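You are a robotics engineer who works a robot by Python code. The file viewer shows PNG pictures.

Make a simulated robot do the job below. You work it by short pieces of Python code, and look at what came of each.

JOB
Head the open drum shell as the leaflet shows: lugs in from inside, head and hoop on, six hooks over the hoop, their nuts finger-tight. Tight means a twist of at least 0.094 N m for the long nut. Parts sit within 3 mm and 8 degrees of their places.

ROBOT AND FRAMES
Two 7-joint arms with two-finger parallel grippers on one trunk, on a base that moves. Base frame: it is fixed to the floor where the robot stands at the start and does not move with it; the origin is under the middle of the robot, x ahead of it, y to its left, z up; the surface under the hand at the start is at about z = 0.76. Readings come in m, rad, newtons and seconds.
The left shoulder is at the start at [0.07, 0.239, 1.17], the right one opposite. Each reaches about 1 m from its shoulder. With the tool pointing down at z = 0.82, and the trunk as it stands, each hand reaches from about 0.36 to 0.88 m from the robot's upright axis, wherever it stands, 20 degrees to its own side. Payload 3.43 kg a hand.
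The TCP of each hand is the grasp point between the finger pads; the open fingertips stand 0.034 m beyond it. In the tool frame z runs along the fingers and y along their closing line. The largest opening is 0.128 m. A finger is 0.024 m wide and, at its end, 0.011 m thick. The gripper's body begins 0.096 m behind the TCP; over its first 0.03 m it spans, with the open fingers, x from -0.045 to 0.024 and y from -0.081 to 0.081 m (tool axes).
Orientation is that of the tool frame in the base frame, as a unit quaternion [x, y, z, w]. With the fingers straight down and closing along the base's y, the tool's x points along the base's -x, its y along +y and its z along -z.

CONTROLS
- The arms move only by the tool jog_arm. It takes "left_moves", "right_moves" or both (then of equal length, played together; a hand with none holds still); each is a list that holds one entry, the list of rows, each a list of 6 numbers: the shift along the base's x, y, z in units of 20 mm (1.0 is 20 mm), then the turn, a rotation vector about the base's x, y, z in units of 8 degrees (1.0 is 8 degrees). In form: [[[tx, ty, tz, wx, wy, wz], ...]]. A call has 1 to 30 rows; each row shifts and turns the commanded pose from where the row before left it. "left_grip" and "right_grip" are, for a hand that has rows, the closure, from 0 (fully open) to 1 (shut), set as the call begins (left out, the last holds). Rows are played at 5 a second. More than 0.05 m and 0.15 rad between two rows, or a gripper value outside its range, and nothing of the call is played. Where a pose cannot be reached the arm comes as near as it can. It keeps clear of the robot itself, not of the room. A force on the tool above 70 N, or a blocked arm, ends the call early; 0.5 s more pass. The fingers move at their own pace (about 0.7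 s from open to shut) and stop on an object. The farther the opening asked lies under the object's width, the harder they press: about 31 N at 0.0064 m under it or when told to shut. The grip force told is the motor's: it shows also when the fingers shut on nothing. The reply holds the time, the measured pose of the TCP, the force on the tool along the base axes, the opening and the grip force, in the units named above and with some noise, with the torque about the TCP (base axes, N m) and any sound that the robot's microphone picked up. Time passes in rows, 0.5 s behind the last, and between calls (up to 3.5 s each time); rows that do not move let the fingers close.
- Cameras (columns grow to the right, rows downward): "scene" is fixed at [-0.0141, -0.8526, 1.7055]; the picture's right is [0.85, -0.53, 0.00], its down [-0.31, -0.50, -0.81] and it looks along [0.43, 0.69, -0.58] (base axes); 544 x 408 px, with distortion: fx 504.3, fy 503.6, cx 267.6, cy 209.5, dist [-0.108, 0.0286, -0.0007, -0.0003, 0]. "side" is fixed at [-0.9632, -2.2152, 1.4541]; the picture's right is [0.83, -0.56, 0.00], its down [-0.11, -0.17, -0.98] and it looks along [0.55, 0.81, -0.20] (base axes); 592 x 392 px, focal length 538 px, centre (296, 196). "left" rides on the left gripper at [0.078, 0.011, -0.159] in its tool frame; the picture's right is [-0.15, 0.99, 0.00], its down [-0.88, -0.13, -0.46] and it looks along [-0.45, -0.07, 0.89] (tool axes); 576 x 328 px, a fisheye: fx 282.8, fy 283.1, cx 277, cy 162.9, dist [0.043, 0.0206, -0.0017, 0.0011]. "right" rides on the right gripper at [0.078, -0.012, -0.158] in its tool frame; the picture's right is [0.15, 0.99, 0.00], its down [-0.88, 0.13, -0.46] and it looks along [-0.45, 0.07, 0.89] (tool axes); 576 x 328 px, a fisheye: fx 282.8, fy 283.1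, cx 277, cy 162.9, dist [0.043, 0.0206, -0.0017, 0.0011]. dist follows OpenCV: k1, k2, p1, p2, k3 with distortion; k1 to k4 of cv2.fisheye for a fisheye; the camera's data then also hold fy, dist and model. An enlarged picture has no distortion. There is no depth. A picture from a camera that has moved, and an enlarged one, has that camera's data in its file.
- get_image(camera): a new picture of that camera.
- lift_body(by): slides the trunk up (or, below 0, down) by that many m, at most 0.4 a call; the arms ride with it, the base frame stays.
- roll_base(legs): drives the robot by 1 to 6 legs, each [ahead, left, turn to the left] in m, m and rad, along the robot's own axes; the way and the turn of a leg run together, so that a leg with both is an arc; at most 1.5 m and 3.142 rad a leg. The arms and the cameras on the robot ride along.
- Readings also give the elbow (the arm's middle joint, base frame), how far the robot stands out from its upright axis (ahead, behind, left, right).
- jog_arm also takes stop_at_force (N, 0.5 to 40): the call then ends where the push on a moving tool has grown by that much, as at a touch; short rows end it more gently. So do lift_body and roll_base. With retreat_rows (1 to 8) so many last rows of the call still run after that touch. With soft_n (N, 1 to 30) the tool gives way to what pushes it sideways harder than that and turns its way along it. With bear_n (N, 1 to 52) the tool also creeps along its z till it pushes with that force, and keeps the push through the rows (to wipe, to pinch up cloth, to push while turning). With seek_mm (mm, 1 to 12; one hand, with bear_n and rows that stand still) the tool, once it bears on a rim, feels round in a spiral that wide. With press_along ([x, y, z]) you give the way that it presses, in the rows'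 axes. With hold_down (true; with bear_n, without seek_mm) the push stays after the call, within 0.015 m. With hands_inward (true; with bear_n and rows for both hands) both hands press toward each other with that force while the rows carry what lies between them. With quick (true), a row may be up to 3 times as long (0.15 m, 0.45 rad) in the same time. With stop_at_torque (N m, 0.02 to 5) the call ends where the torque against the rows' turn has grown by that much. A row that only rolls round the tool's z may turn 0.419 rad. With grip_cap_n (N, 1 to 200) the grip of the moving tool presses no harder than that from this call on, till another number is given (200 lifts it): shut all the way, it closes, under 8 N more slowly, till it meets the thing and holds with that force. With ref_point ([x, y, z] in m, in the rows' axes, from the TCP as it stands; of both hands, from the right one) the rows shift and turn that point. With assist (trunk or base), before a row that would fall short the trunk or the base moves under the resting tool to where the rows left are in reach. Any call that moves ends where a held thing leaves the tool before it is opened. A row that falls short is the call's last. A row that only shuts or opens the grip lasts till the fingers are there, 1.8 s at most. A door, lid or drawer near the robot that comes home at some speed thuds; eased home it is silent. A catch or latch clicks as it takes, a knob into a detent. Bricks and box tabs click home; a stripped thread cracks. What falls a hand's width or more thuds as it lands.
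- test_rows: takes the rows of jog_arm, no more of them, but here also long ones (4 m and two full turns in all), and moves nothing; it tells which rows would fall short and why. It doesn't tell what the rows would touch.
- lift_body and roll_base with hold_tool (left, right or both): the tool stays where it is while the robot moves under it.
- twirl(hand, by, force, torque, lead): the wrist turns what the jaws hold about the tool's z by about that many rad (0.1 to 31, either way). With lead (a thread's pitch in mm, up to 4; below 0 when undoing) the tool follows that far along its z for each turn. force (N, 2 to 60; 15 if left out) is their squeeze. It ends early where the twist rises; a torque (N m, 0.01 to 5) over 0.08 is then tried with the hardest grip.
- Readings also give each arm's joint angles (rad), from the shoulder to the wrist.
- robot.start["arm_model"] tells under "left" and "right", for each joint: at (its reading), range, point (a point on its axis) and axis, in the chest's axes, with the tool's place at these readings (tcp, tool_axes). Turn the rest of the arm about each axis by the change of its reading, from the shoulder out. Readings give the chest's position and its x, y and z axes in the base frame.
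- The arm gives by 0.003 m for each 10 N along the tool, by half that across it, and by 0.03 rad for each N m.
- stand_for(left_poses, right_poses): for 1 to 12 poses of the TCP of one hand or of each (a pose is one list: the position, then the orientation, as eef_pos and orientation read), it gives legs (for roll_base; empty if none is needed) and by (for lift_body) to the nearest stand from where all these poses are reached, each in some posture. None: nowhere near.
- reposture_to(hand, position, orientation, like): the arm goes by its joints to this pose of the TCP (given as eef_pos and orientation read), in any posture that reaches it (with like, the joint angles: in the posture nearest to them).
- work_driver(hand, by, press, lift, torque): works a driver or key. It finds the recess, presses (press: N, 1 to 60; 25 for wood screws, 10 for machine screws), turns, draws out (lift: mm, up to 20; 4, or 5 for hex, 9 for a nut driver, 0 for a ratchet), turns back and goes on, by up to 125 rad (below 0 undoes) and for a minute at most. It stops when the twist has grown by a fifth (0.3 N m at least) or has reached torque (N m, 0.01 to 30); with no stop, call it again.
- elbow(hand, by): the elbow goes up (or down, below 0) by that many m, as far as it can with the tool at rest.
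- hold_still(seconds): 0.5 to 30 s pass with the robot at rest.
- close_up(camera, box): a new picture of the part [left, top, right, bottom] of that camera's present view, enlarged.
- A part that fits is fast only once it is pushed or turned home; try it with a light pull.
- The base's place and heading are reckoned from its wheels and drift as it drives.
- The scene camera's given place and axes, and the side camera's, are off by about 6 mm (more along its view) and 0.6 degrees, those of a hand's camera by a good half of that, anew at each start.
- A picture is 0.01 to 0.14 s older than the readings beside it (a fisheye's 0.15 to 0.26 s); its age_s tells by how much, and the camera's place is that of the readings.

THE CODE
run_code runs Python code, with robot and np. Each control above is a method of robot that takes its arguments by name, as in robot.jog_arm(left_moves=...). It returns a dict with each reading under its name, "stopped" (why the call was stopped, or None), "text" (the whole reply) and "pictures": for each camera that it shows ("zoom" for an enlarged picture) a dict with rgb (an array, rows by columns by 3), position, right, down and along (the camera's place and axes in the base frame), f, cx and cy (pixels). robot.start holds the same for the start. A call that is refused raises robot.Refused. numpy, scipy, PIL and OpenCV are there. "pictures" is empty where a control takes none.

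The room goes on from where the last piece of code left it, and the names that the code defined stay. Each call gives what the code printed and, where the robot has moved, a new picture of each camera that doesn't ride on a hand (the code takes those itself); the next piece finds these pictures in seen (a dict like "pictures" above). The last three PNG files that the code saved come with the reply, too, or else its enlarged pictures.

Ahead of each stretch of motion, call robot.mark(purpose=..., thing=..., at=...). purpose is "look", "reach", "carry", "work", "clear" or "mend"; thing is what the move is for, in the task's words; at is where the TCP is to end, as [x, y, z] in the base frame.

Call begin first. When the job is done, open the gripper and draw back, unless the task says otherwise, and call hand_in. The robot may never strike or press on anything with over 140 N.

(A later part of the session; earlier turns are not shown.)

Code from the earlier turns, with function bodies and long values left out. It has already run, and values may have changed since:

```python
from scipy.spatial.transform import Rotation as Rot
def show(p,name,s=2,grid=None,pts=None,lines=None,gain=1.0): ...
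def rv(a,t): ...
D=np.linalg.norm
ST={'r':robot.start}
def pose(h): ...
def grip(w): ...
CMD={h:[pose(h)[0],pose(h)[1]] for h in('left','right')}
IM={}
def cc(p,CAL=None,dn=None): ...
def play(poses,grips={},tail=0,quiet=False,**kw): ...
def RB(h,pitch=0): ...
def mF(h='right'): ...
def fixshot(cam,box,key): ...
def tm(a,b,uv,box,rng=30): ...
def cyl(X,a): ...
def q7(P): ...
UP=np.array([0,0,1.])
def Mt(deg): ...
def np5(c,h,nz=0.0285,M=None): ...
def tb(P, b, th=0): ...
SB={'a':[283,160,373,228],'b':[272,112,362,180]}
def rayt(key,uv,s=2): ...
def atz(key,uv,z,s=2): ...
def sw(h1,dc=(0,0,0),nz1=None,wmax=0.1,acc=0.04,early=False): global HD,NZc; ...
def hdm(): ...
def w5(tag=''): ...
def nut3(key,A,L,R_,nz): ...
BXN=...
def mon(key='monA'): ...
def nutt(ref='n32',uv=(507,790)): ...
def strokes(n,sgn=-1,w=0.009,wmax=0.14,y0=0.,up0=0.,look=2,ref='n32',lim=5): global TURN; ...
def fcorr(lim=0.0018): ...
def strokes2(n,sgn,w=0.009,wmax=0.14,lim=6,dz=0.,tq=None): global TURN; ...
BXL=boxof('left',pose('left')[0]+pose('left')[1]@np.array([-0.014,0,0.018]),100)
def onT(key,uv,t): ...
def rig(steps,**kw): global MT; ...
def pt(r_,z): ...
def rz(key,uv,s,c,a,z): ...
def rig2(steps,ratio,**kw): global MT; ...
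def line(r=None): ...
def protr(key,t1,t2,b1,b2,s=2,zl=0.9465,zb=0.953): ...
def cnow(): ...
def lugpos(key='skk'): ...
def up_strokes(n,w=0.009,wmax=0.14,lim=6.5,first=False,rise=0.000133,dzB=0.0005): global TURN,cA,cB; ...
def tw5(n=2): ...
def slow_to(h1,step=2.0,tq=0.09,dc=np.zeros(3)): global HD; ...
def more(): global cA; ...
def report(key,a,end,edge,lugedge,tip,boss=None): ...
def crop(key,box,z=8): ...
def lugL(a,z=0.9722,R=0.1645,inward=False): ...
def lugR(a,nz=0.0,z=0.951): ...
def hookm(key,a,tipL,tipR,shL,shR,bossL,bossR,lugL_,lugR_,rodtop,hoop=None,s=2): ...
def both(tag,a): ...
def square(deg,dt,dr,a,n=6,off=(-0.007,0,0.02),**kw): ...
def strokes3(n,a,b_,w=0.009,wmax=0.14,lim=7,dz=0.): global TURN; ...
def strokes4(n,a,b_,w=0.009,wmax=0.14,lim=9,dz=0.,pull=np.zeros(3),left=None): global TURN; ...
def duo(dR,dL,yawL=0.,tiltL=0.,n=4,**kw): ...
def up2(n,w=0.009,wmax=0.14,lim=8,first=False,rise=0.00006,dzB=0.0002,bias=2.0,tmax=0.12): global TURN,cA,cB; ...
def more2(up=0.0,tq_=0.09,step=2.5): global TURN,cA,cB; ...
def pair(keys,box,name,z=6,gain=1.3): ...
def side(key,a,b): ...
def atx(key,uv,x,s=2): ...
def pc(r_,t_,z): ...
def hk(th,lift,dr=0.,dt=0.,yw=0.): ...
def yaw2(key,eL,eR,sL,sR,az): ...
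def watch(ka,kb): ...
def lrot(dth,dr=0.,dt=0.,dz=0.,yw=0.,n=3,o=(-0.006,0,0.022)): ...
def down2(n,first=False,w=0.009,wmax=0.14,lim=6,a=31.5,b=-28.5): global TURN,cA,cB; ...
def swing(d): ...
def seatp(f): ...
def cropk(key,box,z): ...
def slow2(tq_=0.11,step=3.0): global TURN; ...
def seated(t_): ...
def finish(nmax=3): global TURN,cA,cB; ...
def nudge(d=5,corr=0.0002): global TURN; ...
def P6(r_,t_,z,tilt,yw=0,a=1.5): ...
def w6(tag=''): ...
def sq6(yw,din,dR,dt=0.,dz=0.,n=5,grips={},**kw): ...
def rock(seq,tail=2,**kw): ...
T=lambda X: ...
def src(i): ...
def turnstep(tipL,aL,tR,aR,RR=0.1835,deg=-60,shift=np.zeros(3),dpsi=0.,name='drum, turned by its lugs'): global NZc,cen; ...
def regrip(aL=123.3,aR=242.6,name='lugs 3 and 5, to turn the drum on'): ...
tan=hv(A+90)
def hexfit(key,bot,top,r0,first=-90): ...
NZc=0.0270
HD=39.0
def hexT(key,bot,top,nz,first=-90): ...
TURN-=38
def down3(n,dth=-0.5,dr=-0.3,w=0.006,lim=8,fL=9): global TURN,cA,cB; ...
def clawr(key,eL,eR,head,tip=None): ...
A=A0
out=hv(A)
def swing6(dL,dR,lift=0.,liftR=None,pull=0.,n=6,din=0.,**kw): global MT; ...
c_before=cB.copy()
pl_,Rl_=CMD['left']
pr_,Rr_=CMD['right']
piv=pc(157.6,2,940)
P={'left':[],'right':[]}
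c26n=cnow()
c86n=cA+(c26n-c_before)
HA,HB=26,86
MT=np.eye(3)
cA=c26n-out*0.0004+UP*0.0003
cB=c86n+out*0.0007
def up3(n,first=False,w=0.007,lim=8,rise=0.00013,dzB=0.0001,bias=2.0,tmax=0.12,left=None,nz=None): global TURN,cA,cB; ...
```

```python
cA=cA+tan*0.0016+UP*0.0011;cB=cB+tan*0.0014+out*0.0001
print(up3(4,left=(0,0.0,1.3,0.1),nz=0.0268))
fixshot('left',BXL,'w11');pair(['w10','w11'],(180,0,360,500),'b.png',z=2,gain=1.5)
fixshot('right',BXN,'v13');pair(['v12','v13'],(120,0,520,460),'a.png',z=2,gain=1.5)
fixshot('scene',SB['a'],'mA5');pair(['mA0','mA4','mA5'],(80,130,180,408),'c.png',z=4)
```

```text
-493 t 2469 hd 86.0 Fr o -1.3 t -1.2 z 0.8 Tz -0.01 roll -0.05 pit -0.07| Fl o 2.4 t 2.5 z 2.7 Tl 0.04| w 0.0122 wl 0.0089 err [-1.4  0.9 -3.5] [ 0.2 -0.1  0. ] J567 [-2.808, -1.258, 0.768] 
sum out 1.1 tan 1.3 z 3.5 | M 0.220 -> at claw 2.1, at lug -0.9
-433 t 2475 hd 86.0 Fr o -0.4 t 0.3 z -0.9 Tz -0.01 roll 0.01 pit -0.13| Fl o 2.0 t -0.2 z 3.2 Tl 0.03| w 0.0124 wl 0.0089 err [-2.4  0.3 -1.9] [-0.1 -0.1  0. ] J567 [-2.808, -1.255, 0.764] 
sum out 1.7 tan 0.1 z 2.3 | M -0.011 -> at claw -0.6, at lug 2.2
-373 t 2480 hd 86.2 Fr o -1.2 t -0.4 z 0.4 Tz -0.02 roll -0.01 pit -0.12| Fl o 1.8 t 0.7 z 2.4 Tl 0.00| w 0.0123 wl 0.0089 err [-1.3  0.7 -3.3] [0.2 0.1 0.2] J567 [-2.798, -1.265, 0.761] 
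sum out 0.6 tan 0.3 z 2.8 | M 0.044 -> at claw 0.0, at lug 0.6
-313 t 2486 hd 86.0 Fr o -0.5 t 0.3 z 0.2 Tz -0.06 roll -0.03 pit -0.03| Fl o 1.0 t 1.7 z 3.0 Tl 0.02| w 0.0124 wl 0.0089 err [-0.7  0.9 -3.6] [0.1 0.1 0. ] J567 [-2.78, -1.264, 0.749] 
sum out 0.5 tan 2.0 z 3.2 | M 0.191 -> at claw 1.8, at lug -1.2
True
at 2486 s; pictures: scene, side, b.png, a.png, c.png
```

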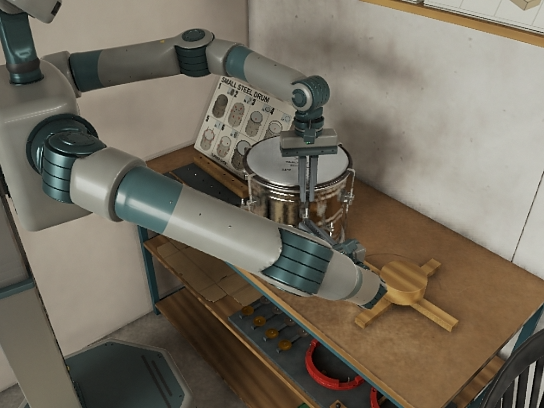

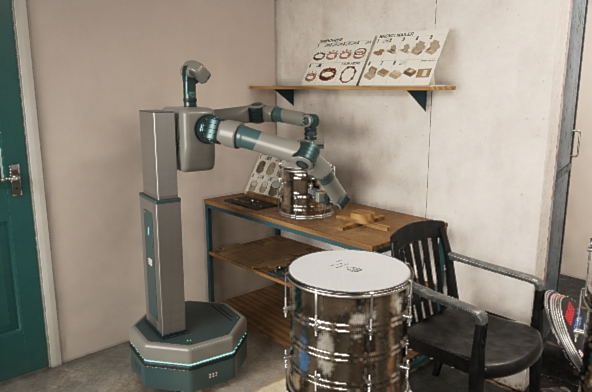

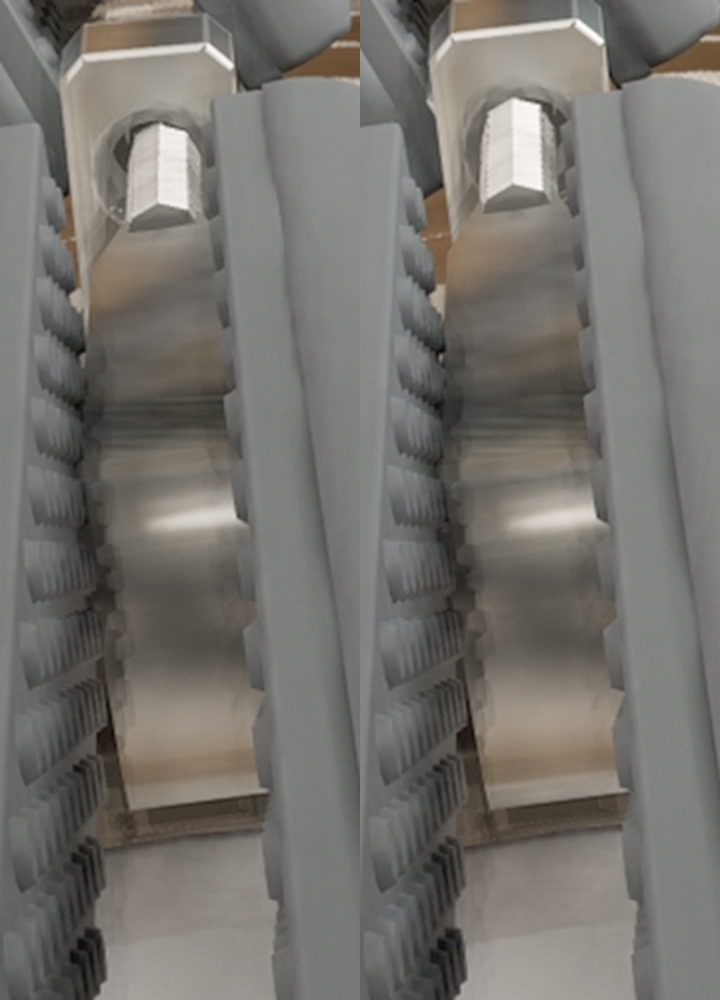

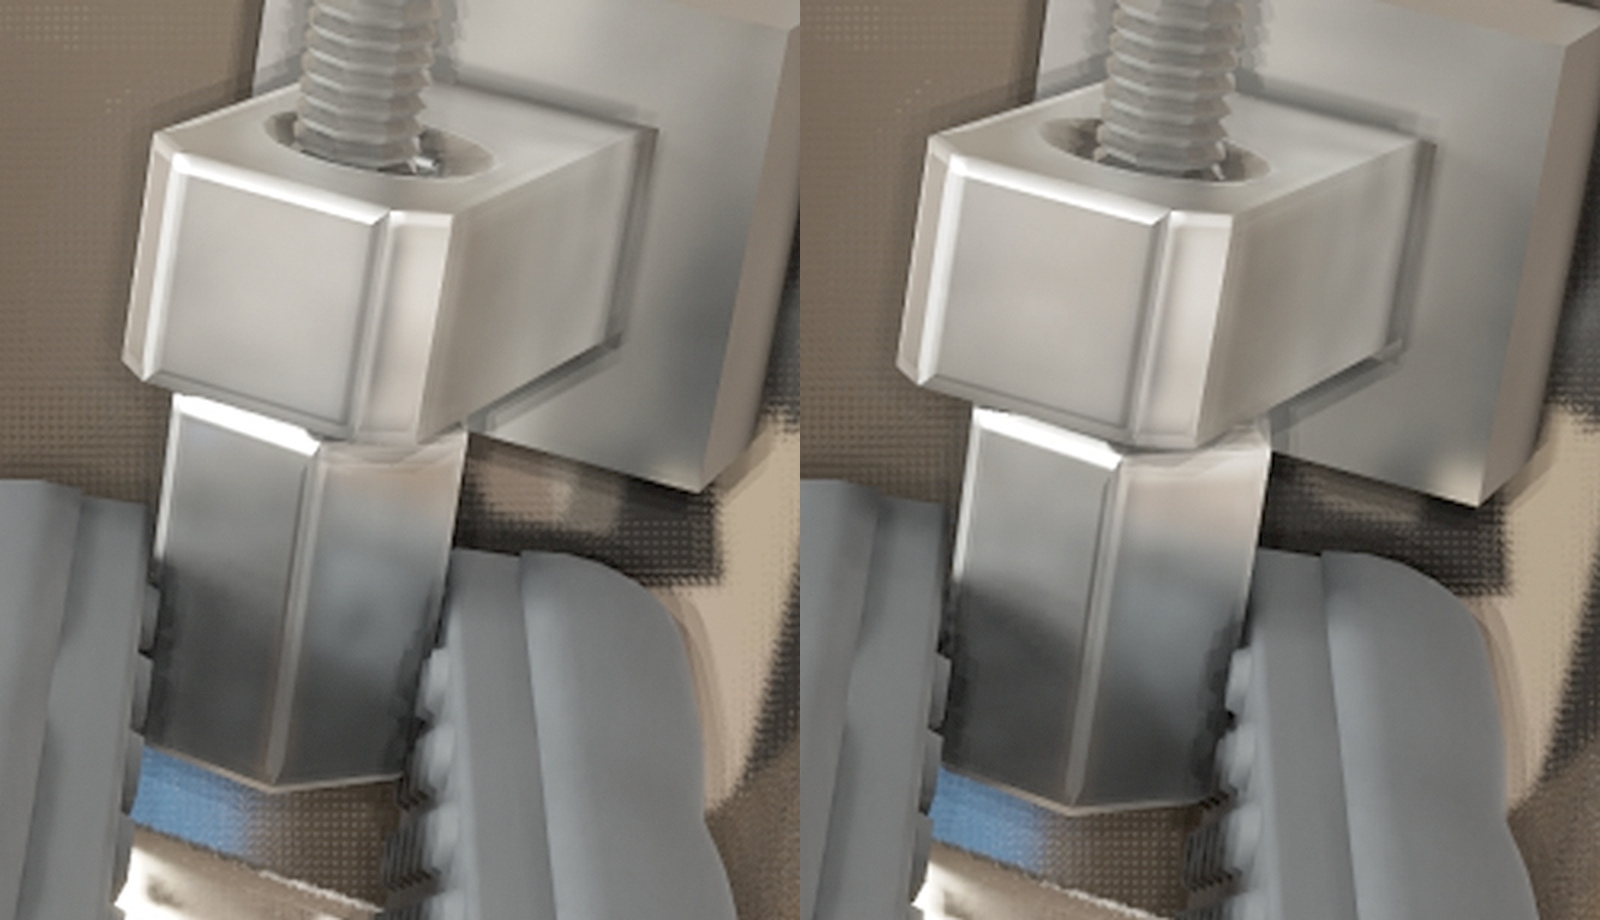

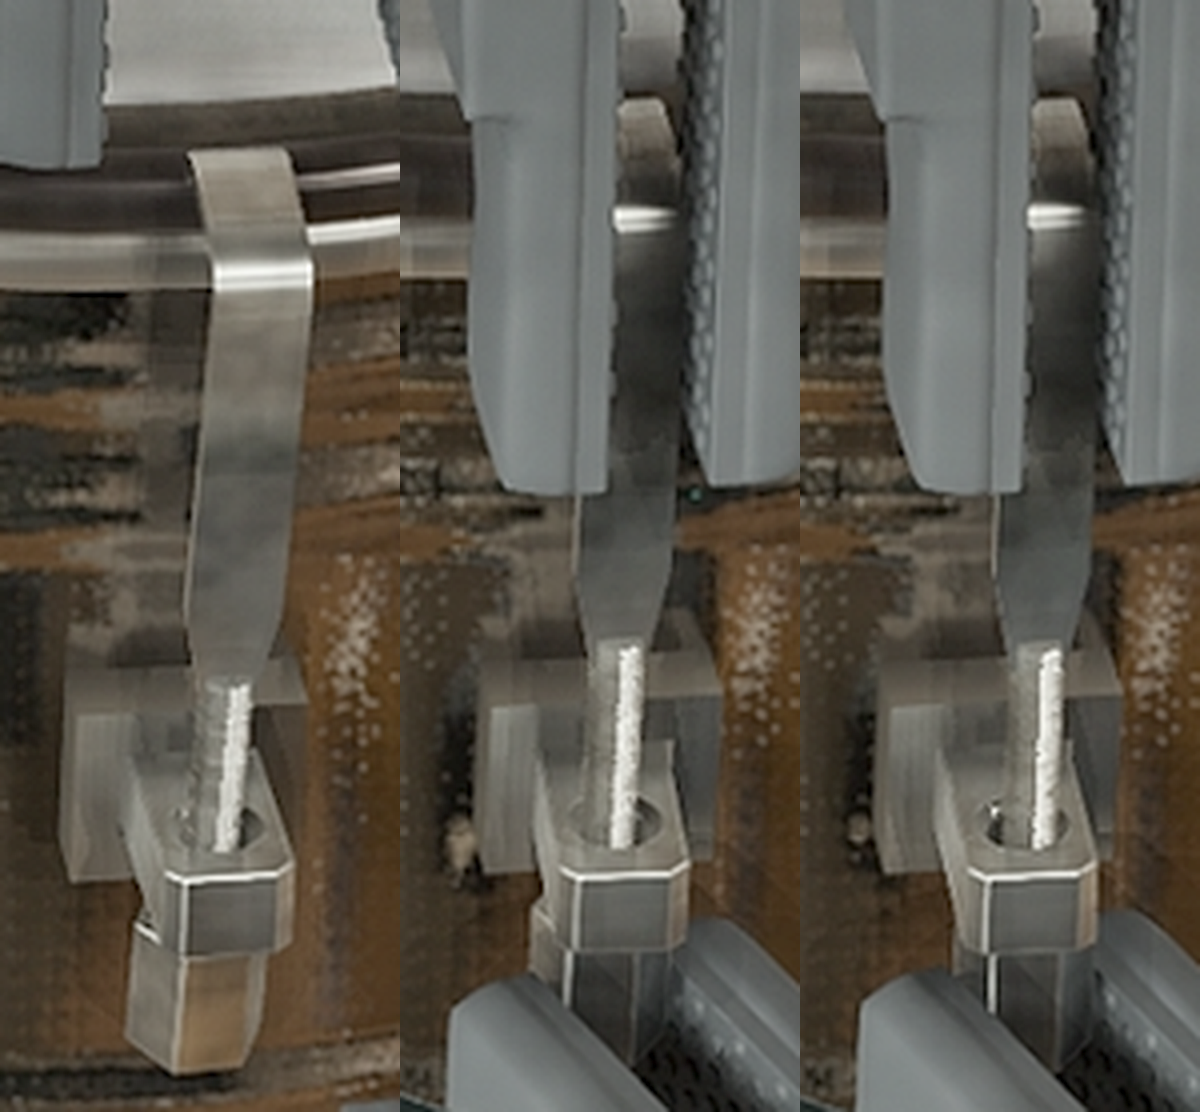

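```python
cA=cA+UP*0.0004-tan*0.0002;cB=cB-tan*0.0002
print(up3(4,nz=0.026,tmax=0.13))
fixshot('left',BXL,'w12');pair(['w11','w12'],(180,0,360,500),'b.png',z=2,gain=1.5)
fixshot('right',BXN,'v14');pair(['v13','v14'],(120,0,520,460),'a.png',z=2,gain=1.5)
fixshot('scene',SB['a'],'mA6');pair(['mA0','mA5','mA6'],(80,130,180,408),'c.png',z=4)
```

```text
-253 t 2492 hd 86.1 Fr o -3.4 t 2.0 z 0.0 Tz -0.01 roll 0.00 pit 0.04| Fl o 1.1 t 0.1 z 1.3 Tl 0.05| w 0.0124 wl 0.0089 err [-0.   1.  -3.7] [ 0.1 -0.   0.1] J567 [-2.768, -1.271, 0.74] 
sum out -2.4 tan 2.1 z 1.3 | M 0.415 -> at claw 4.9, at lug -7.3
-193 t 2499 hd 85.9 Fr o -2.9 t -0.7 z 0.3 Tz -0.06 roll -0.01 pit -0.07| Fl o 1.2 t 1.0 z 0.5 Tl 0.04| w 0.0124 wl 0.0089 err [-1.2  0.6 -4.5] [-0.1  0.  -0.1] J567 [-2.806, -1.251, 0.766] 
sum out -1.7 tan 0.2 z 0.8 | M 0.285 -> at claw 3.4, at lug -5.1
-133 t 2505 hd 85.9 Fr o -1.8 t -0.5 z 0.0 Tz -0.03 roll -0.04 pit 0.00| Fl o 0.3 t -0.8 z 1.6 Tl 0.03| w 0.0124 wl 0.0089 err [-1.9  0.1 -3.9] [ 0.1 -0.1 -0.1] J567 [-2.801, -1.255, 0.763] 
sum out -1.5 tan -1.2 z 1.6 | M 0.175 -> at claw 1.9, at lug -3.4
-73 t 2510 hd 85.9 Fr o -1.4 t -0.6 z 1.3 Tz -0.09 roll -0.01 pit 0.02| Fl o 0.8 t 0.2 z -0.3 Tl 0.07| w 0.0123 wl 0.0089 err [-2.1  0.8 -2.7] [ 0.1 -0.  -0.1] J567 [-2.78, -1.264, 0.749] 
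sum out -0.6 tan -0.4 z 1.0 | M 0.187 -> at claw 2.1, at lug -2.7
True
at 2510 s; pictures: scene, side, b.png, a.png, c.png
```

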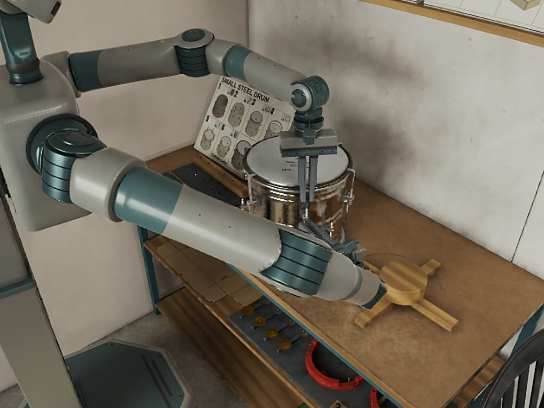

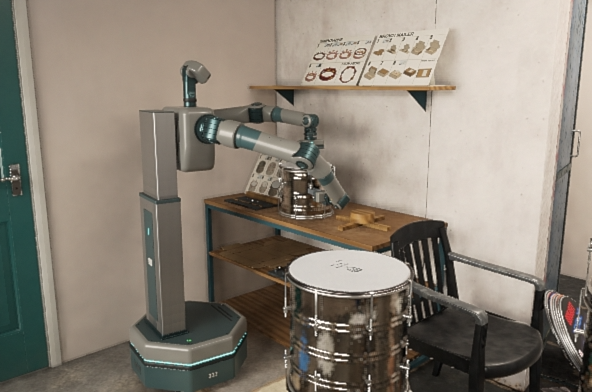

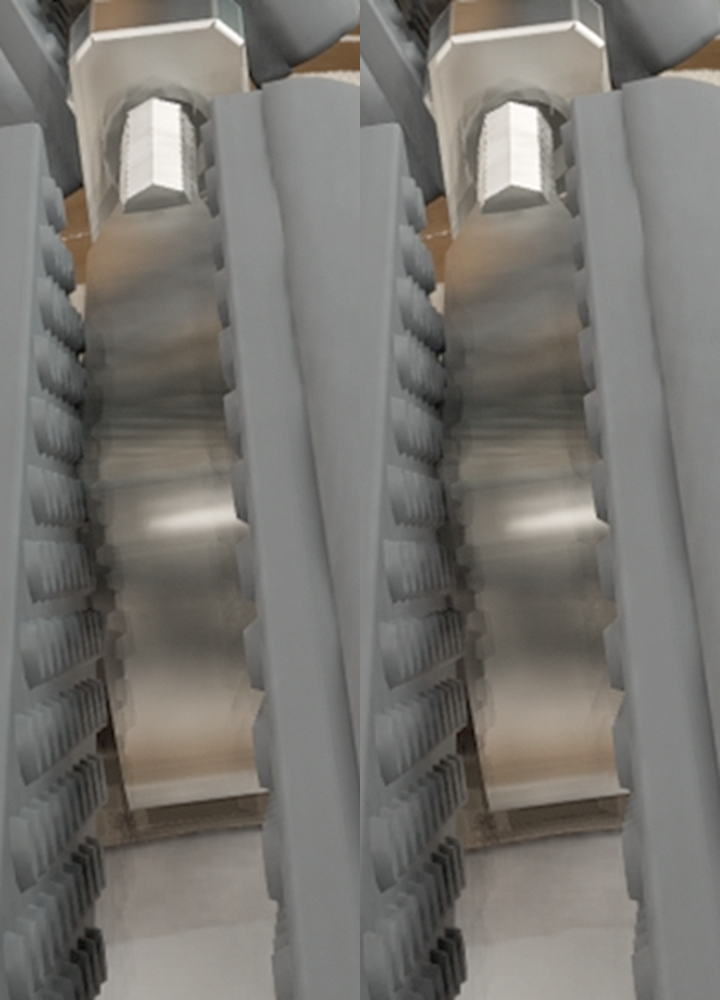

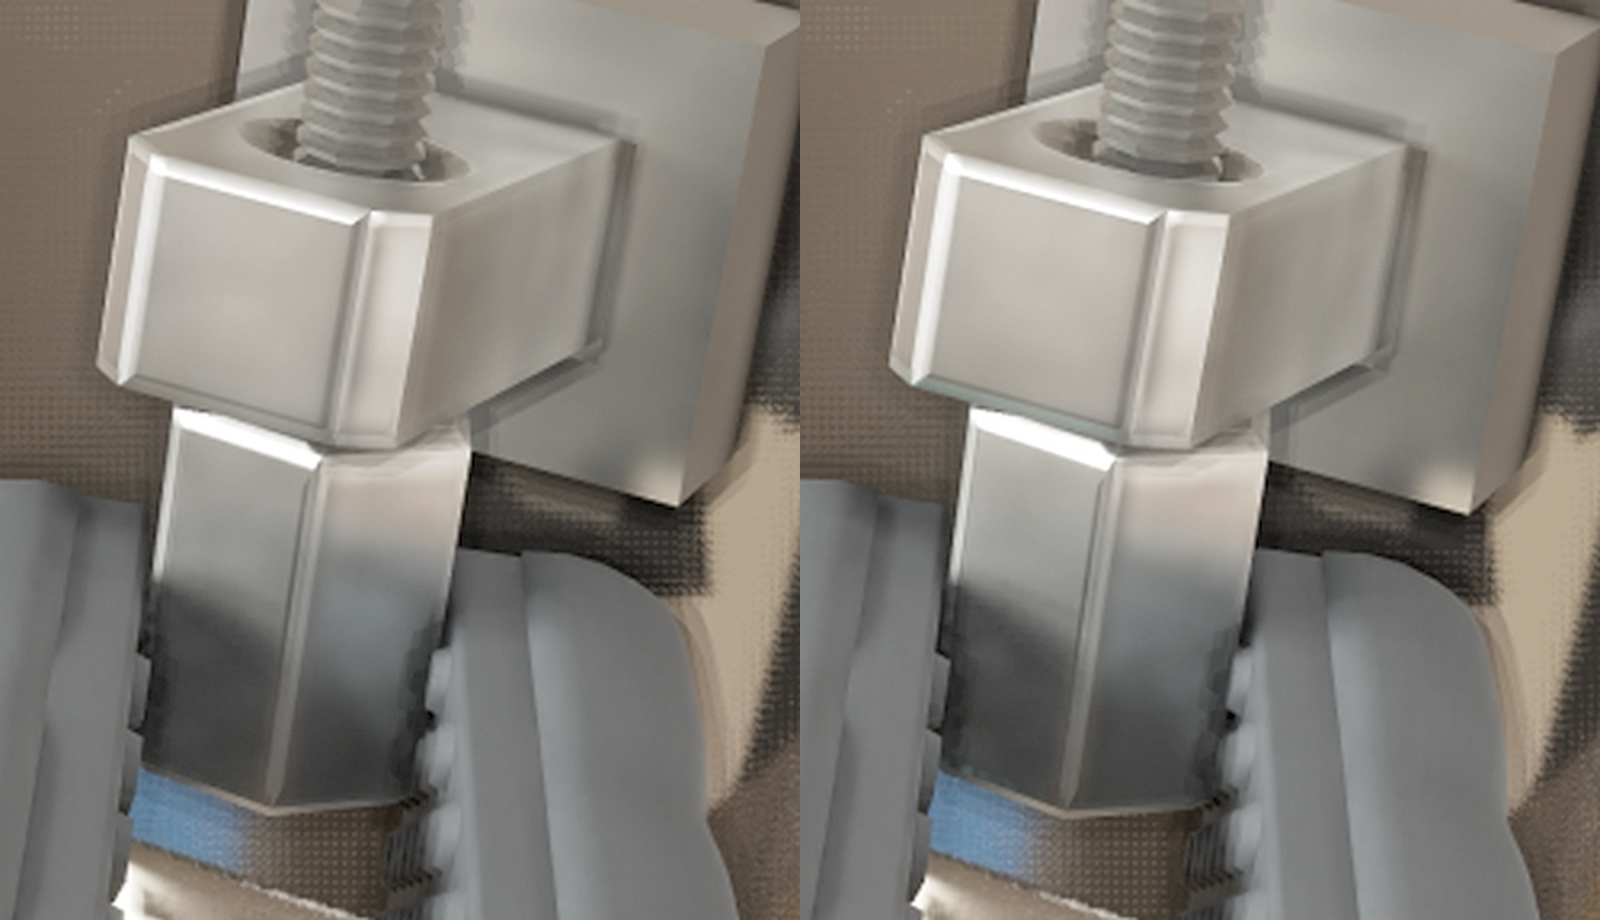

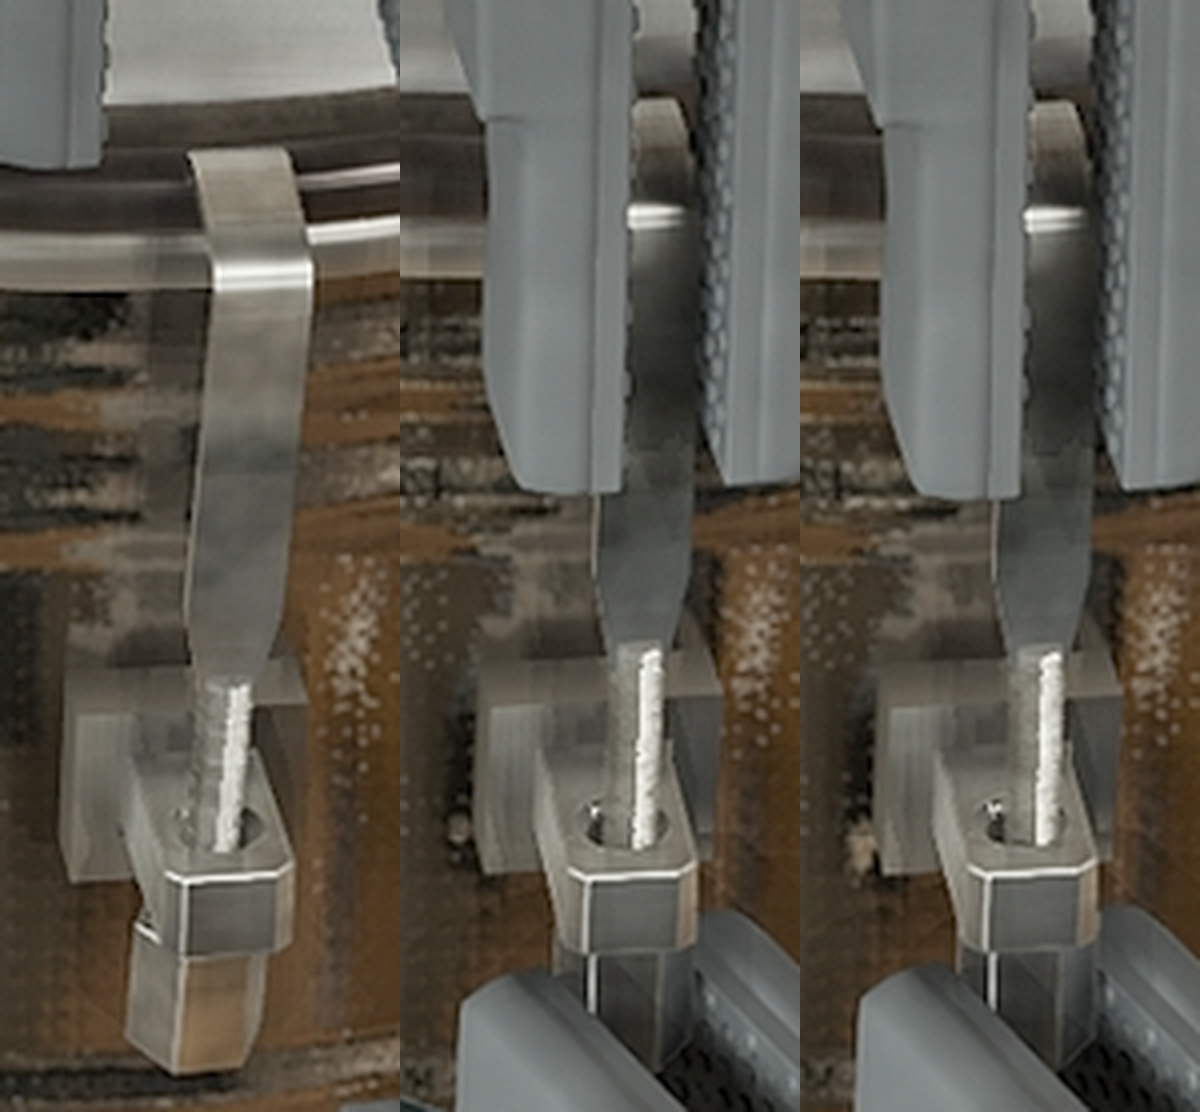

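```python
print(pose('left')[0]-CMD['left'][0],ST['r'].get('chest position'),[k for k in ST['r'] if 'chest' in k])
cA=cA+UP*0.0001;cB[2]=cA[2]
r=play({'right':[tuple(CMD['right'])]+sw(26,dc=cA-cnow(),nz1=0.0252,wmax=0.145,acc=0.075)},{'right':grip(0.020)},quiet=True);w5('back')
if not r['stopped'] and D(mF())<4:
    r=play({'right':[tuple(CMD['right'])]*2+sw(41,dc=(cB-cA)*0.25,wmax=0.06)},{'right':1.0},quiet=True);TURN+=15;w5('%d'%TURN)
    if r['right_gripper_width']<0.0131 and r['right_ft_torque'][2]>-0.17:
        t_=slow2(tq_=0.13,step=3.5)
fixshot('right',BXN,'v15');show(cc(IM['v15']),'a.png',s=1.3,gain=1.5)
fixshot('left',BXL,'w13');pair(['w12','w13'],(180,0,360,500),'b.png',z=2,gain=1.5)
```

```text
[-0.0007  0.0008 -0.0005] [0.0266, 0.2272, 1.2495] ['chest position', 'chest axes']
back t 2513 hd 26.2 Fr o 3.2 t -4.0 z 5.5 Tz 0.08 roll 0.10 pit 0.20| Fl o -0.2 t 3.0 z -0.5 Tl 0.01| w 0.0207 wl 0.0089 err [-2.3 -0.3 -1.2] [ 0.3 -0.3  0.2] J567 [-1.288, -0.803, -0.874]
at 2513 s; pictures: scene, side, a.png, b.png
```

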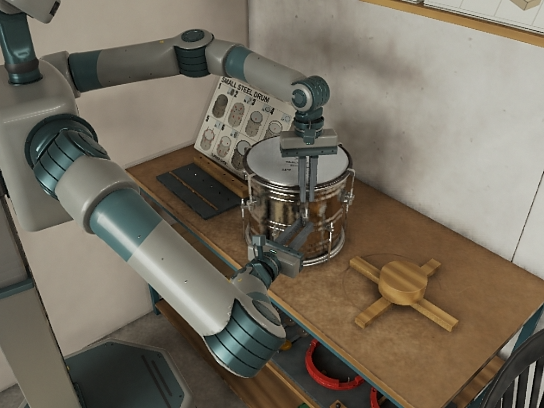

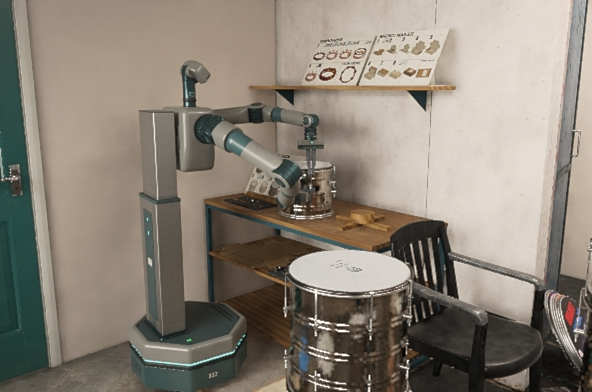

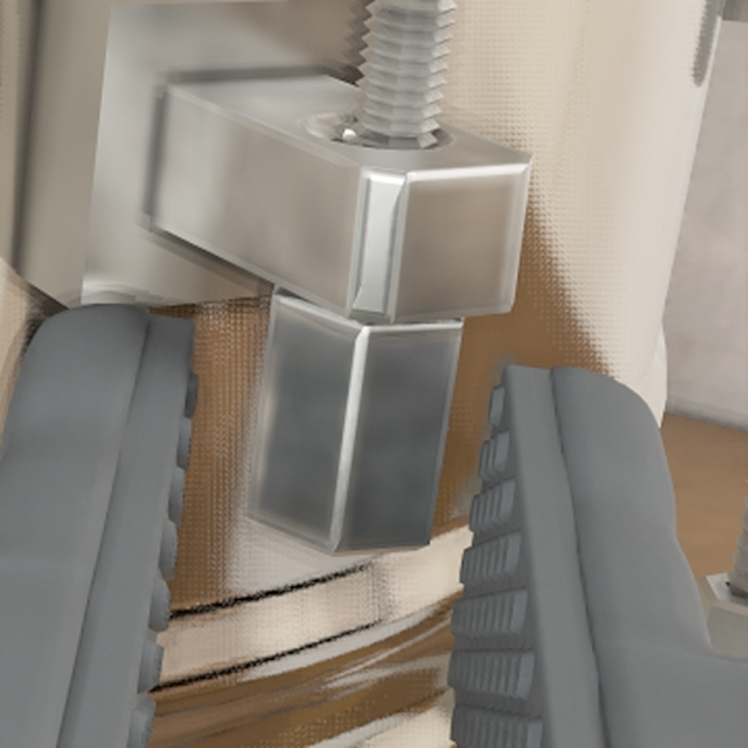

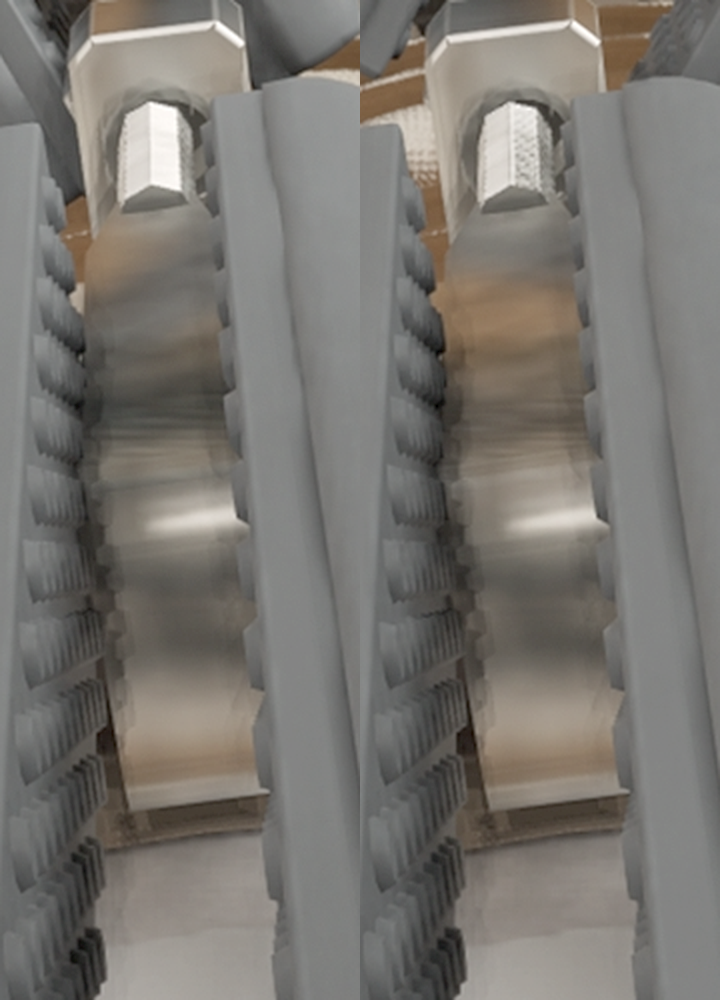

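```python
cA=cA-UP*0.0015+tan*0.0001
r=play({'right':sw(26.01,dc=cA-cnow(),nz1=0.0265)*2},{'right':grip(0.016)},quiet=True);w5('clear')
if D(mF())<4:
    r=play({'right':[tuple(CMD['right'])]+sw(41,dc=(cB-cA)*0.25,wmax=0.06)},{'right':1.0},quiet=True);TURN+=15;w5('%d'%TURN)
    if r['right_gripper_width']<0.0131 and r['right_ft_torque'][2]>-0.17:
        t_=slow2(tq_=0.13,step=3.5)
fixshot('right',BXN,'v15');show(cc(IM['v15']),'a.png',s=1.3,gain=1.5)
fixshot('left',BXL,'w13');pair(['w12','w13'],(180,0,360,500),'b.png',z=2,gain=1.5)
```

```text
clear t 2514 hd 26.4 Fr o 0.1 t 0.0 z 0.2 Tz 0.00 roll 0.02 pit -0.00| Fl o 1.4 t 1.5 z 0.4 Tl -0.01| w 0.0167 wl 0.0089 err [-1.   0.5 -3.2] [ 0.1 -0.1  0.4] J567 [-1.283, -0.799, -0.878] 
-58 t 2516 hd 41.1 Fr o -1.6 t -0.0 z 0.3 Tz -0.07 roll -0.04 pit -0.03| Fl o 1.7 t 0.7 z -0.2 Tl 0.09| w 0.0123 wl 0.0089 err [-1.   1.5 -4.5] [-0.1  0.2  0.1] J567 [-1.791, -0.607, -0.326] 
stop: None HD 86.0
hd 85.9 twist 0.105 F o -5.1 t 0.7 z -2.0 | left Tz 0.065 F o 2.7 t -1.1 z 0.4 w 0.0123
TURN -13
at 2520 s; pictures: scene, side, a.png, b.png
```

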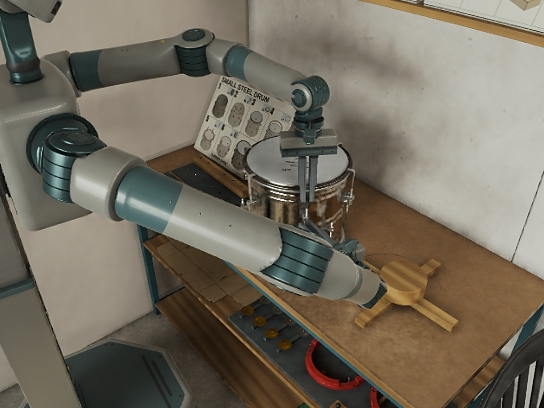

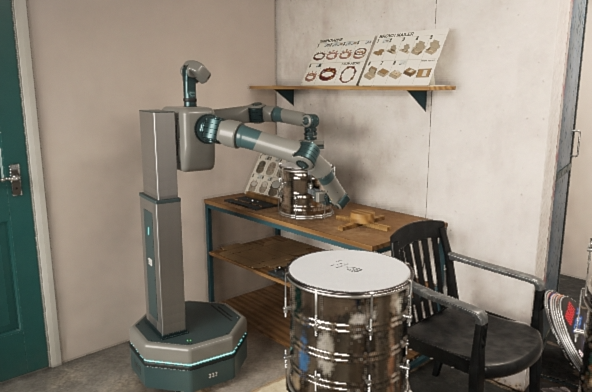

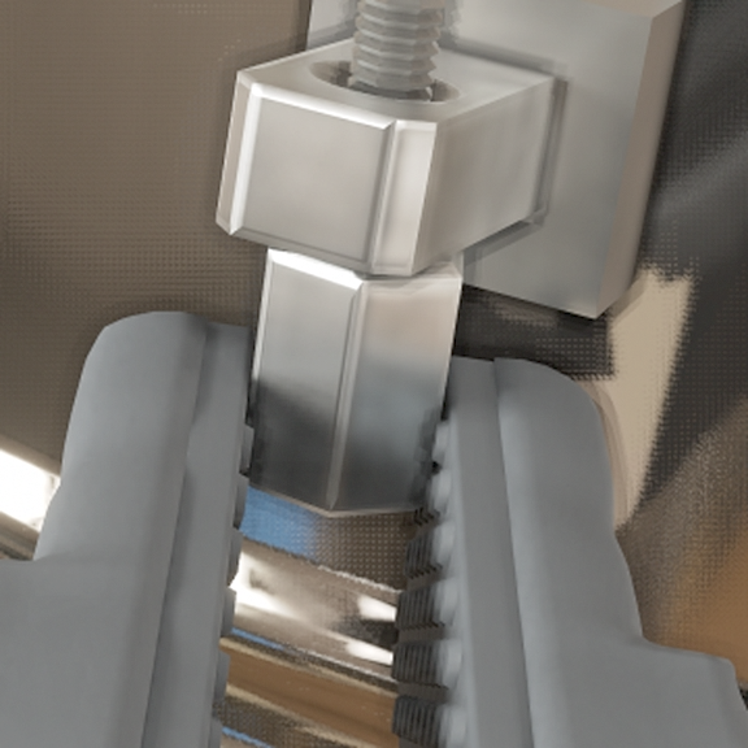

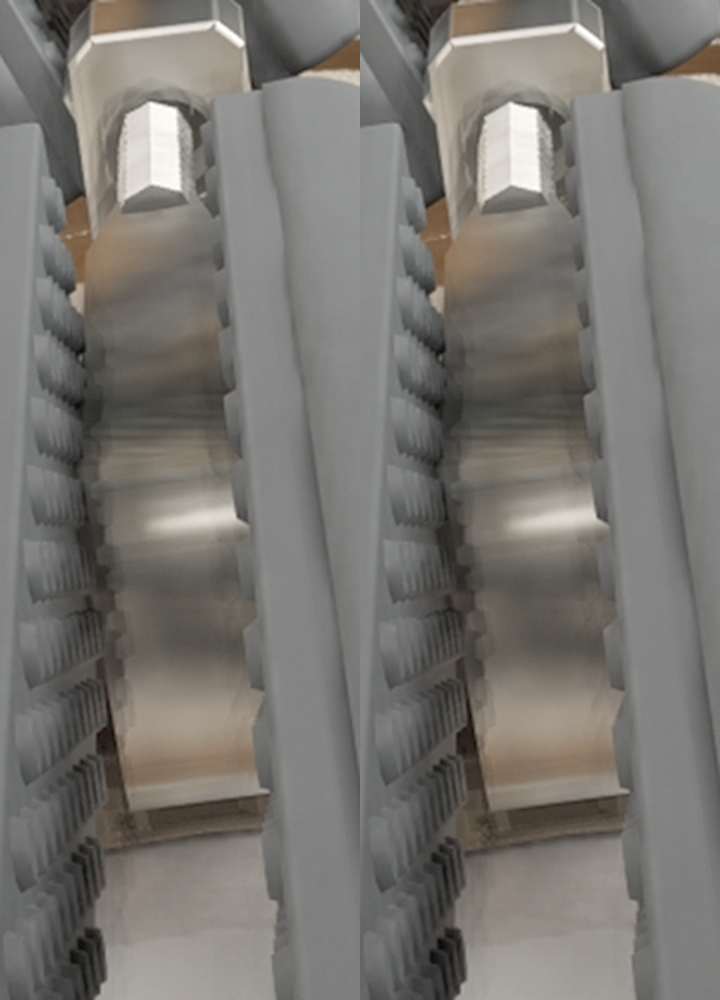

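```python
cA=cA+UP*0.0003;cB=cB-out*0.0005-UP*0.0008
r=play({'right':[tuple(CMD['right'])]+sw(26,dc=cA-cnow(),nz1=0.0262,wmax=0.145,acc=0.075)},{'right':grip(0.019)},quiet=True);w5('back')
if not r['stopped'] and D(mF())<4:
    r=play({'right':[tuple(CMD['right'])]*2+sw(34,dc=(cB-cA)*0.13,wmax=0.05)},{'right':1.0},quiet=True);TURN+=8;w5('%d'%TURN)
    for i in range(5):
        t_,tl,w_=nudge(6)
        if t_>0.23 or w_>0.0129 or tl>0.15: break
fixshot('right',BXN,'v16');show(cc(IM['v16']),'a.png',s=1.3,gain=1.5)
fixshot('left',BXL,'w14');pair(['w13','w14'],(180,0,360,500),'b.png',z=2,gain=1.5)
```

```text
back t 2523 hd 26.4 Fr o 0.2 t -0.8 z 0.6 Tz -0.02 roll -0.03 pit -0.01| Fl o 2.1 t 3.0 z 0.1 Tl -0.02| w 0.0193 wl 0.0089 err [-1.8 -0.1 -3.6] [ 0.1 -0.1  0.4] J567 [-1.29, -0.803, -0.874] 
-5 t 2525 hd 33.9 Fr o 1.7 t -0.1 z 0.7 Tz -0.12 roll -0.04 pit -0.01| Fl o 1.3 t 1.0 z -0.1 Tl 0.04| w 0.0125 wl 0.0089 err [-1.9 -0.  -4.2] [ 0.1 -0.2 -0.1] J567 [-1.513, -0.679, -0.63] 
nudge 0 t 2527 hd 40.1 Fr o -0.4 t 0.5 z 1.2 Tz -0.08 roll -0.05 pit -0.03| Fl o 1.9 t 1.3 z 0.1 Tl 0.04| w 0.0125 wl 0.0089 err [-1.2  0.1 -3.1] [ 0.1 -0.   0.1] J567 [-1.752, -0.621, -0.37] 
nudge 6 t 2528 hd 46.1 Fr o 0.6 t 0.5 z 2.3 Tz -0.11 roll -0.04 pit 0.02| Fl o 1.8 t 1.5 z -0.4 Tl 0.05| w 0.0125 wl 0.0089 err [-1.6 -0.1 -3.2] [ 0.2 -0.2  0.1] J567 [-1.995, -0.62, -0.108] 
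nudge 12 t 2530 hd 51.9 Fr o 1.5 t 0.2 z 0.9 Tz -0.13 roll -0.06 pit 0.02| Fl o 1.9 t 1.5 z -0.2 Tl 0.01| w 0.0125 wl 0.0089 err [-2.1 -0.2 -3.9] [ 0.3  0.  -0.1] J567 [-2.211, -0.66, 0.127] 
nudge 18 t 2531 hd 58.1 Fr o -0.9 t 1.2 z 0.9 Tz -0.14 roll -0.02 pit 0.00| Fl o 2.0 t 1.4 z 0.2 Tl 0.06| w 0.0125 wl 0.0089 err [-1.2  0.9 -5.4] [0.1 0.  0.1] J567 [-2.388, -0.735, 0.321] 
nudge 24 t 2532 hd 63.9 Fr o 0.6 t 2.2 z 1.9 Tz -0.16 roll -0.04 pit -0.03| Fl o 1.6 t 1.0 z -0.1 Tl 0.03| w 0.0125 wl 0.0089 err [-0.2  0.2 -4.4] [ 0.3 -0.  -0.1] J567 [-2.52, -0.826, 0.466]
at 2532 s; pictures: scene, side, a.png, b.png
```

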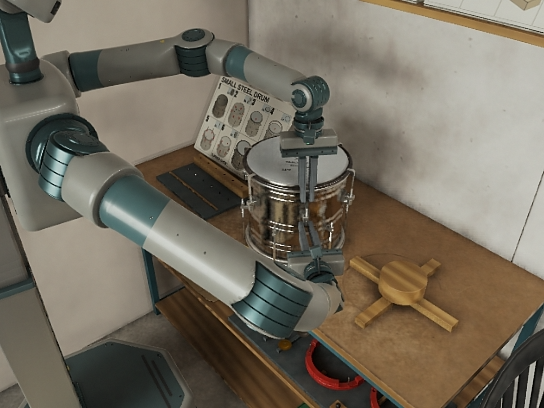

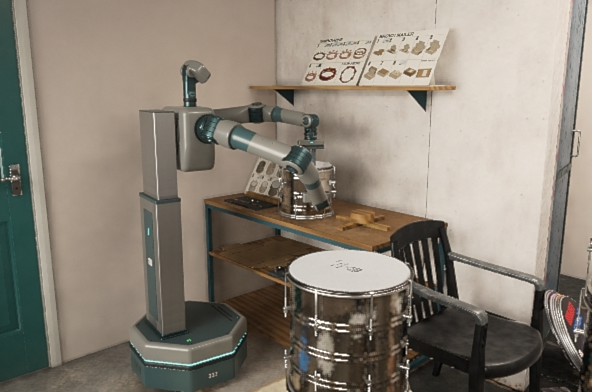

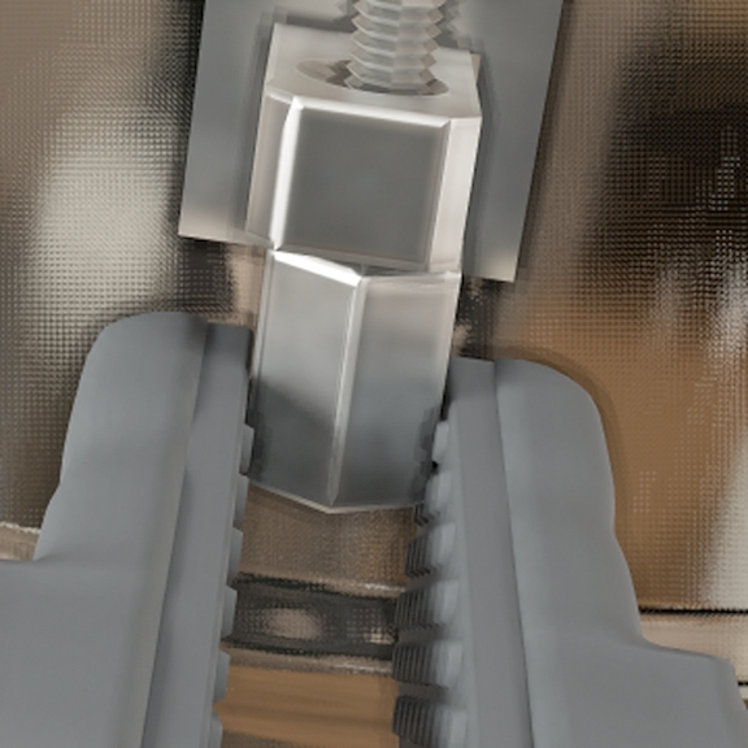

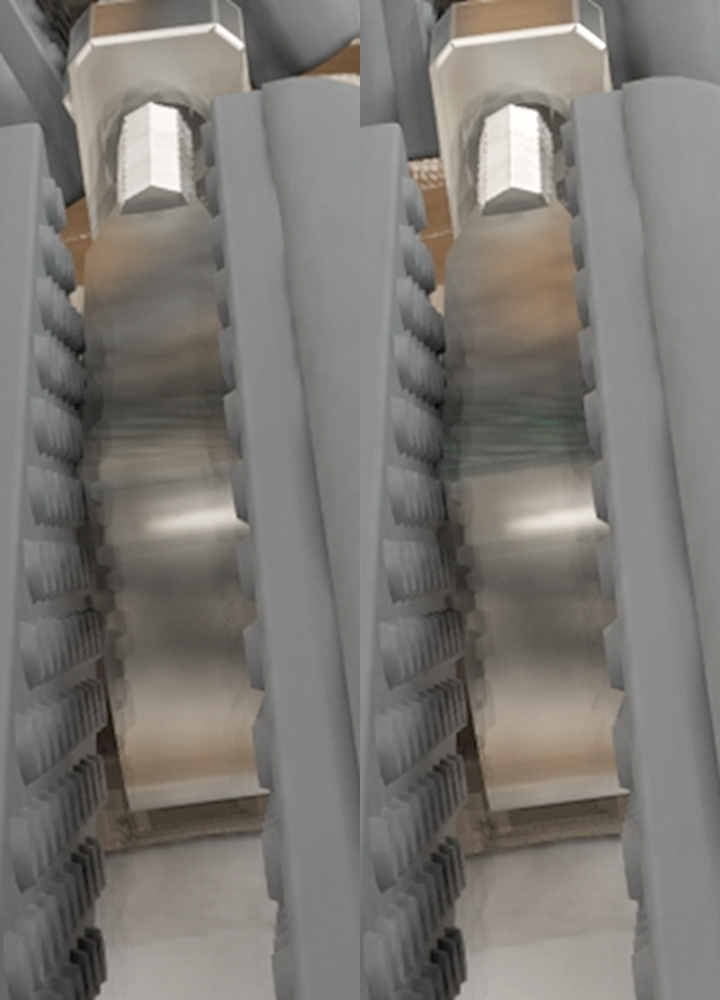

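```python
for i in range(4):
    t_,tl,w_=nudge(5,corr=0.00015)
    if t_>0.25 or w_>0.0129 or tl>0.14: break
fixshot('right',BXN,'v17');pair(['v16','v17'],(140,100,400,440),'a.png',z=2,gain=1.5)
fixshot('left',BXL,'w15');pair(['w14','w15'],(180,0,360,500),'b.png',z=2,gain=1.5)
```

```text
nudge 29 t 2533 hd 68.9 Fr o -1.4 t 1.4 z 0.1 Tz -0.12 roll -0.06 pit -0.06| Fl o 2.2 t 1.2 z 0.3 Tl 0.10| w 0.0125 wl 0.0089 err [-1.6  0.2 -3.1] [ 0.3  0.1 -0.1] J567 [-2.613, -0.915, 0.565] 
nudge 34 t 2535 hd 74.0 Fr o 1.0 t -0.3 z -0.4 Tz -0.07 roll -0.01 pit 0.02| Fl o 1.4 t 1.0 z 0.1 Tl 0.02| w 0.0125 wl 0.0089 err [-2.   0.9 -3.8] [ 0.2  0.1 -0. ] J567 [-2.691, -1.012, 0.648] 
nudge 39 t 2536 hd 79.1 Fr o 1.6 t -0.5 z -0.7 Tz -0.13 roll -0.04 pit -0.06| Fl o 1.5 t 0.6 z 0.3 Tl 0.05| w 0.0125 wl 0.0089 err [-0.5  0.6 -3.4] [-0.2  0.1  0.1] J567 [-2.758, -1.107, 0.714] 
nudge 44 t 2538 hd 83.9 Fr o -0.2 t 2.3 z -1.8 Tz -0.13 roll 0.08 pit -0.21| Fl o 2.2 t -0.2 z 0.1 Tl 0.05| w 0.0125 wl 0.0089 err [-0.3  0.6 -3.4] [-0.2  0.1 -0.1] J567 [-2.786, -1.213, 0.742]
at 2538 s; pictures: scene, side, a.png, b.png
```

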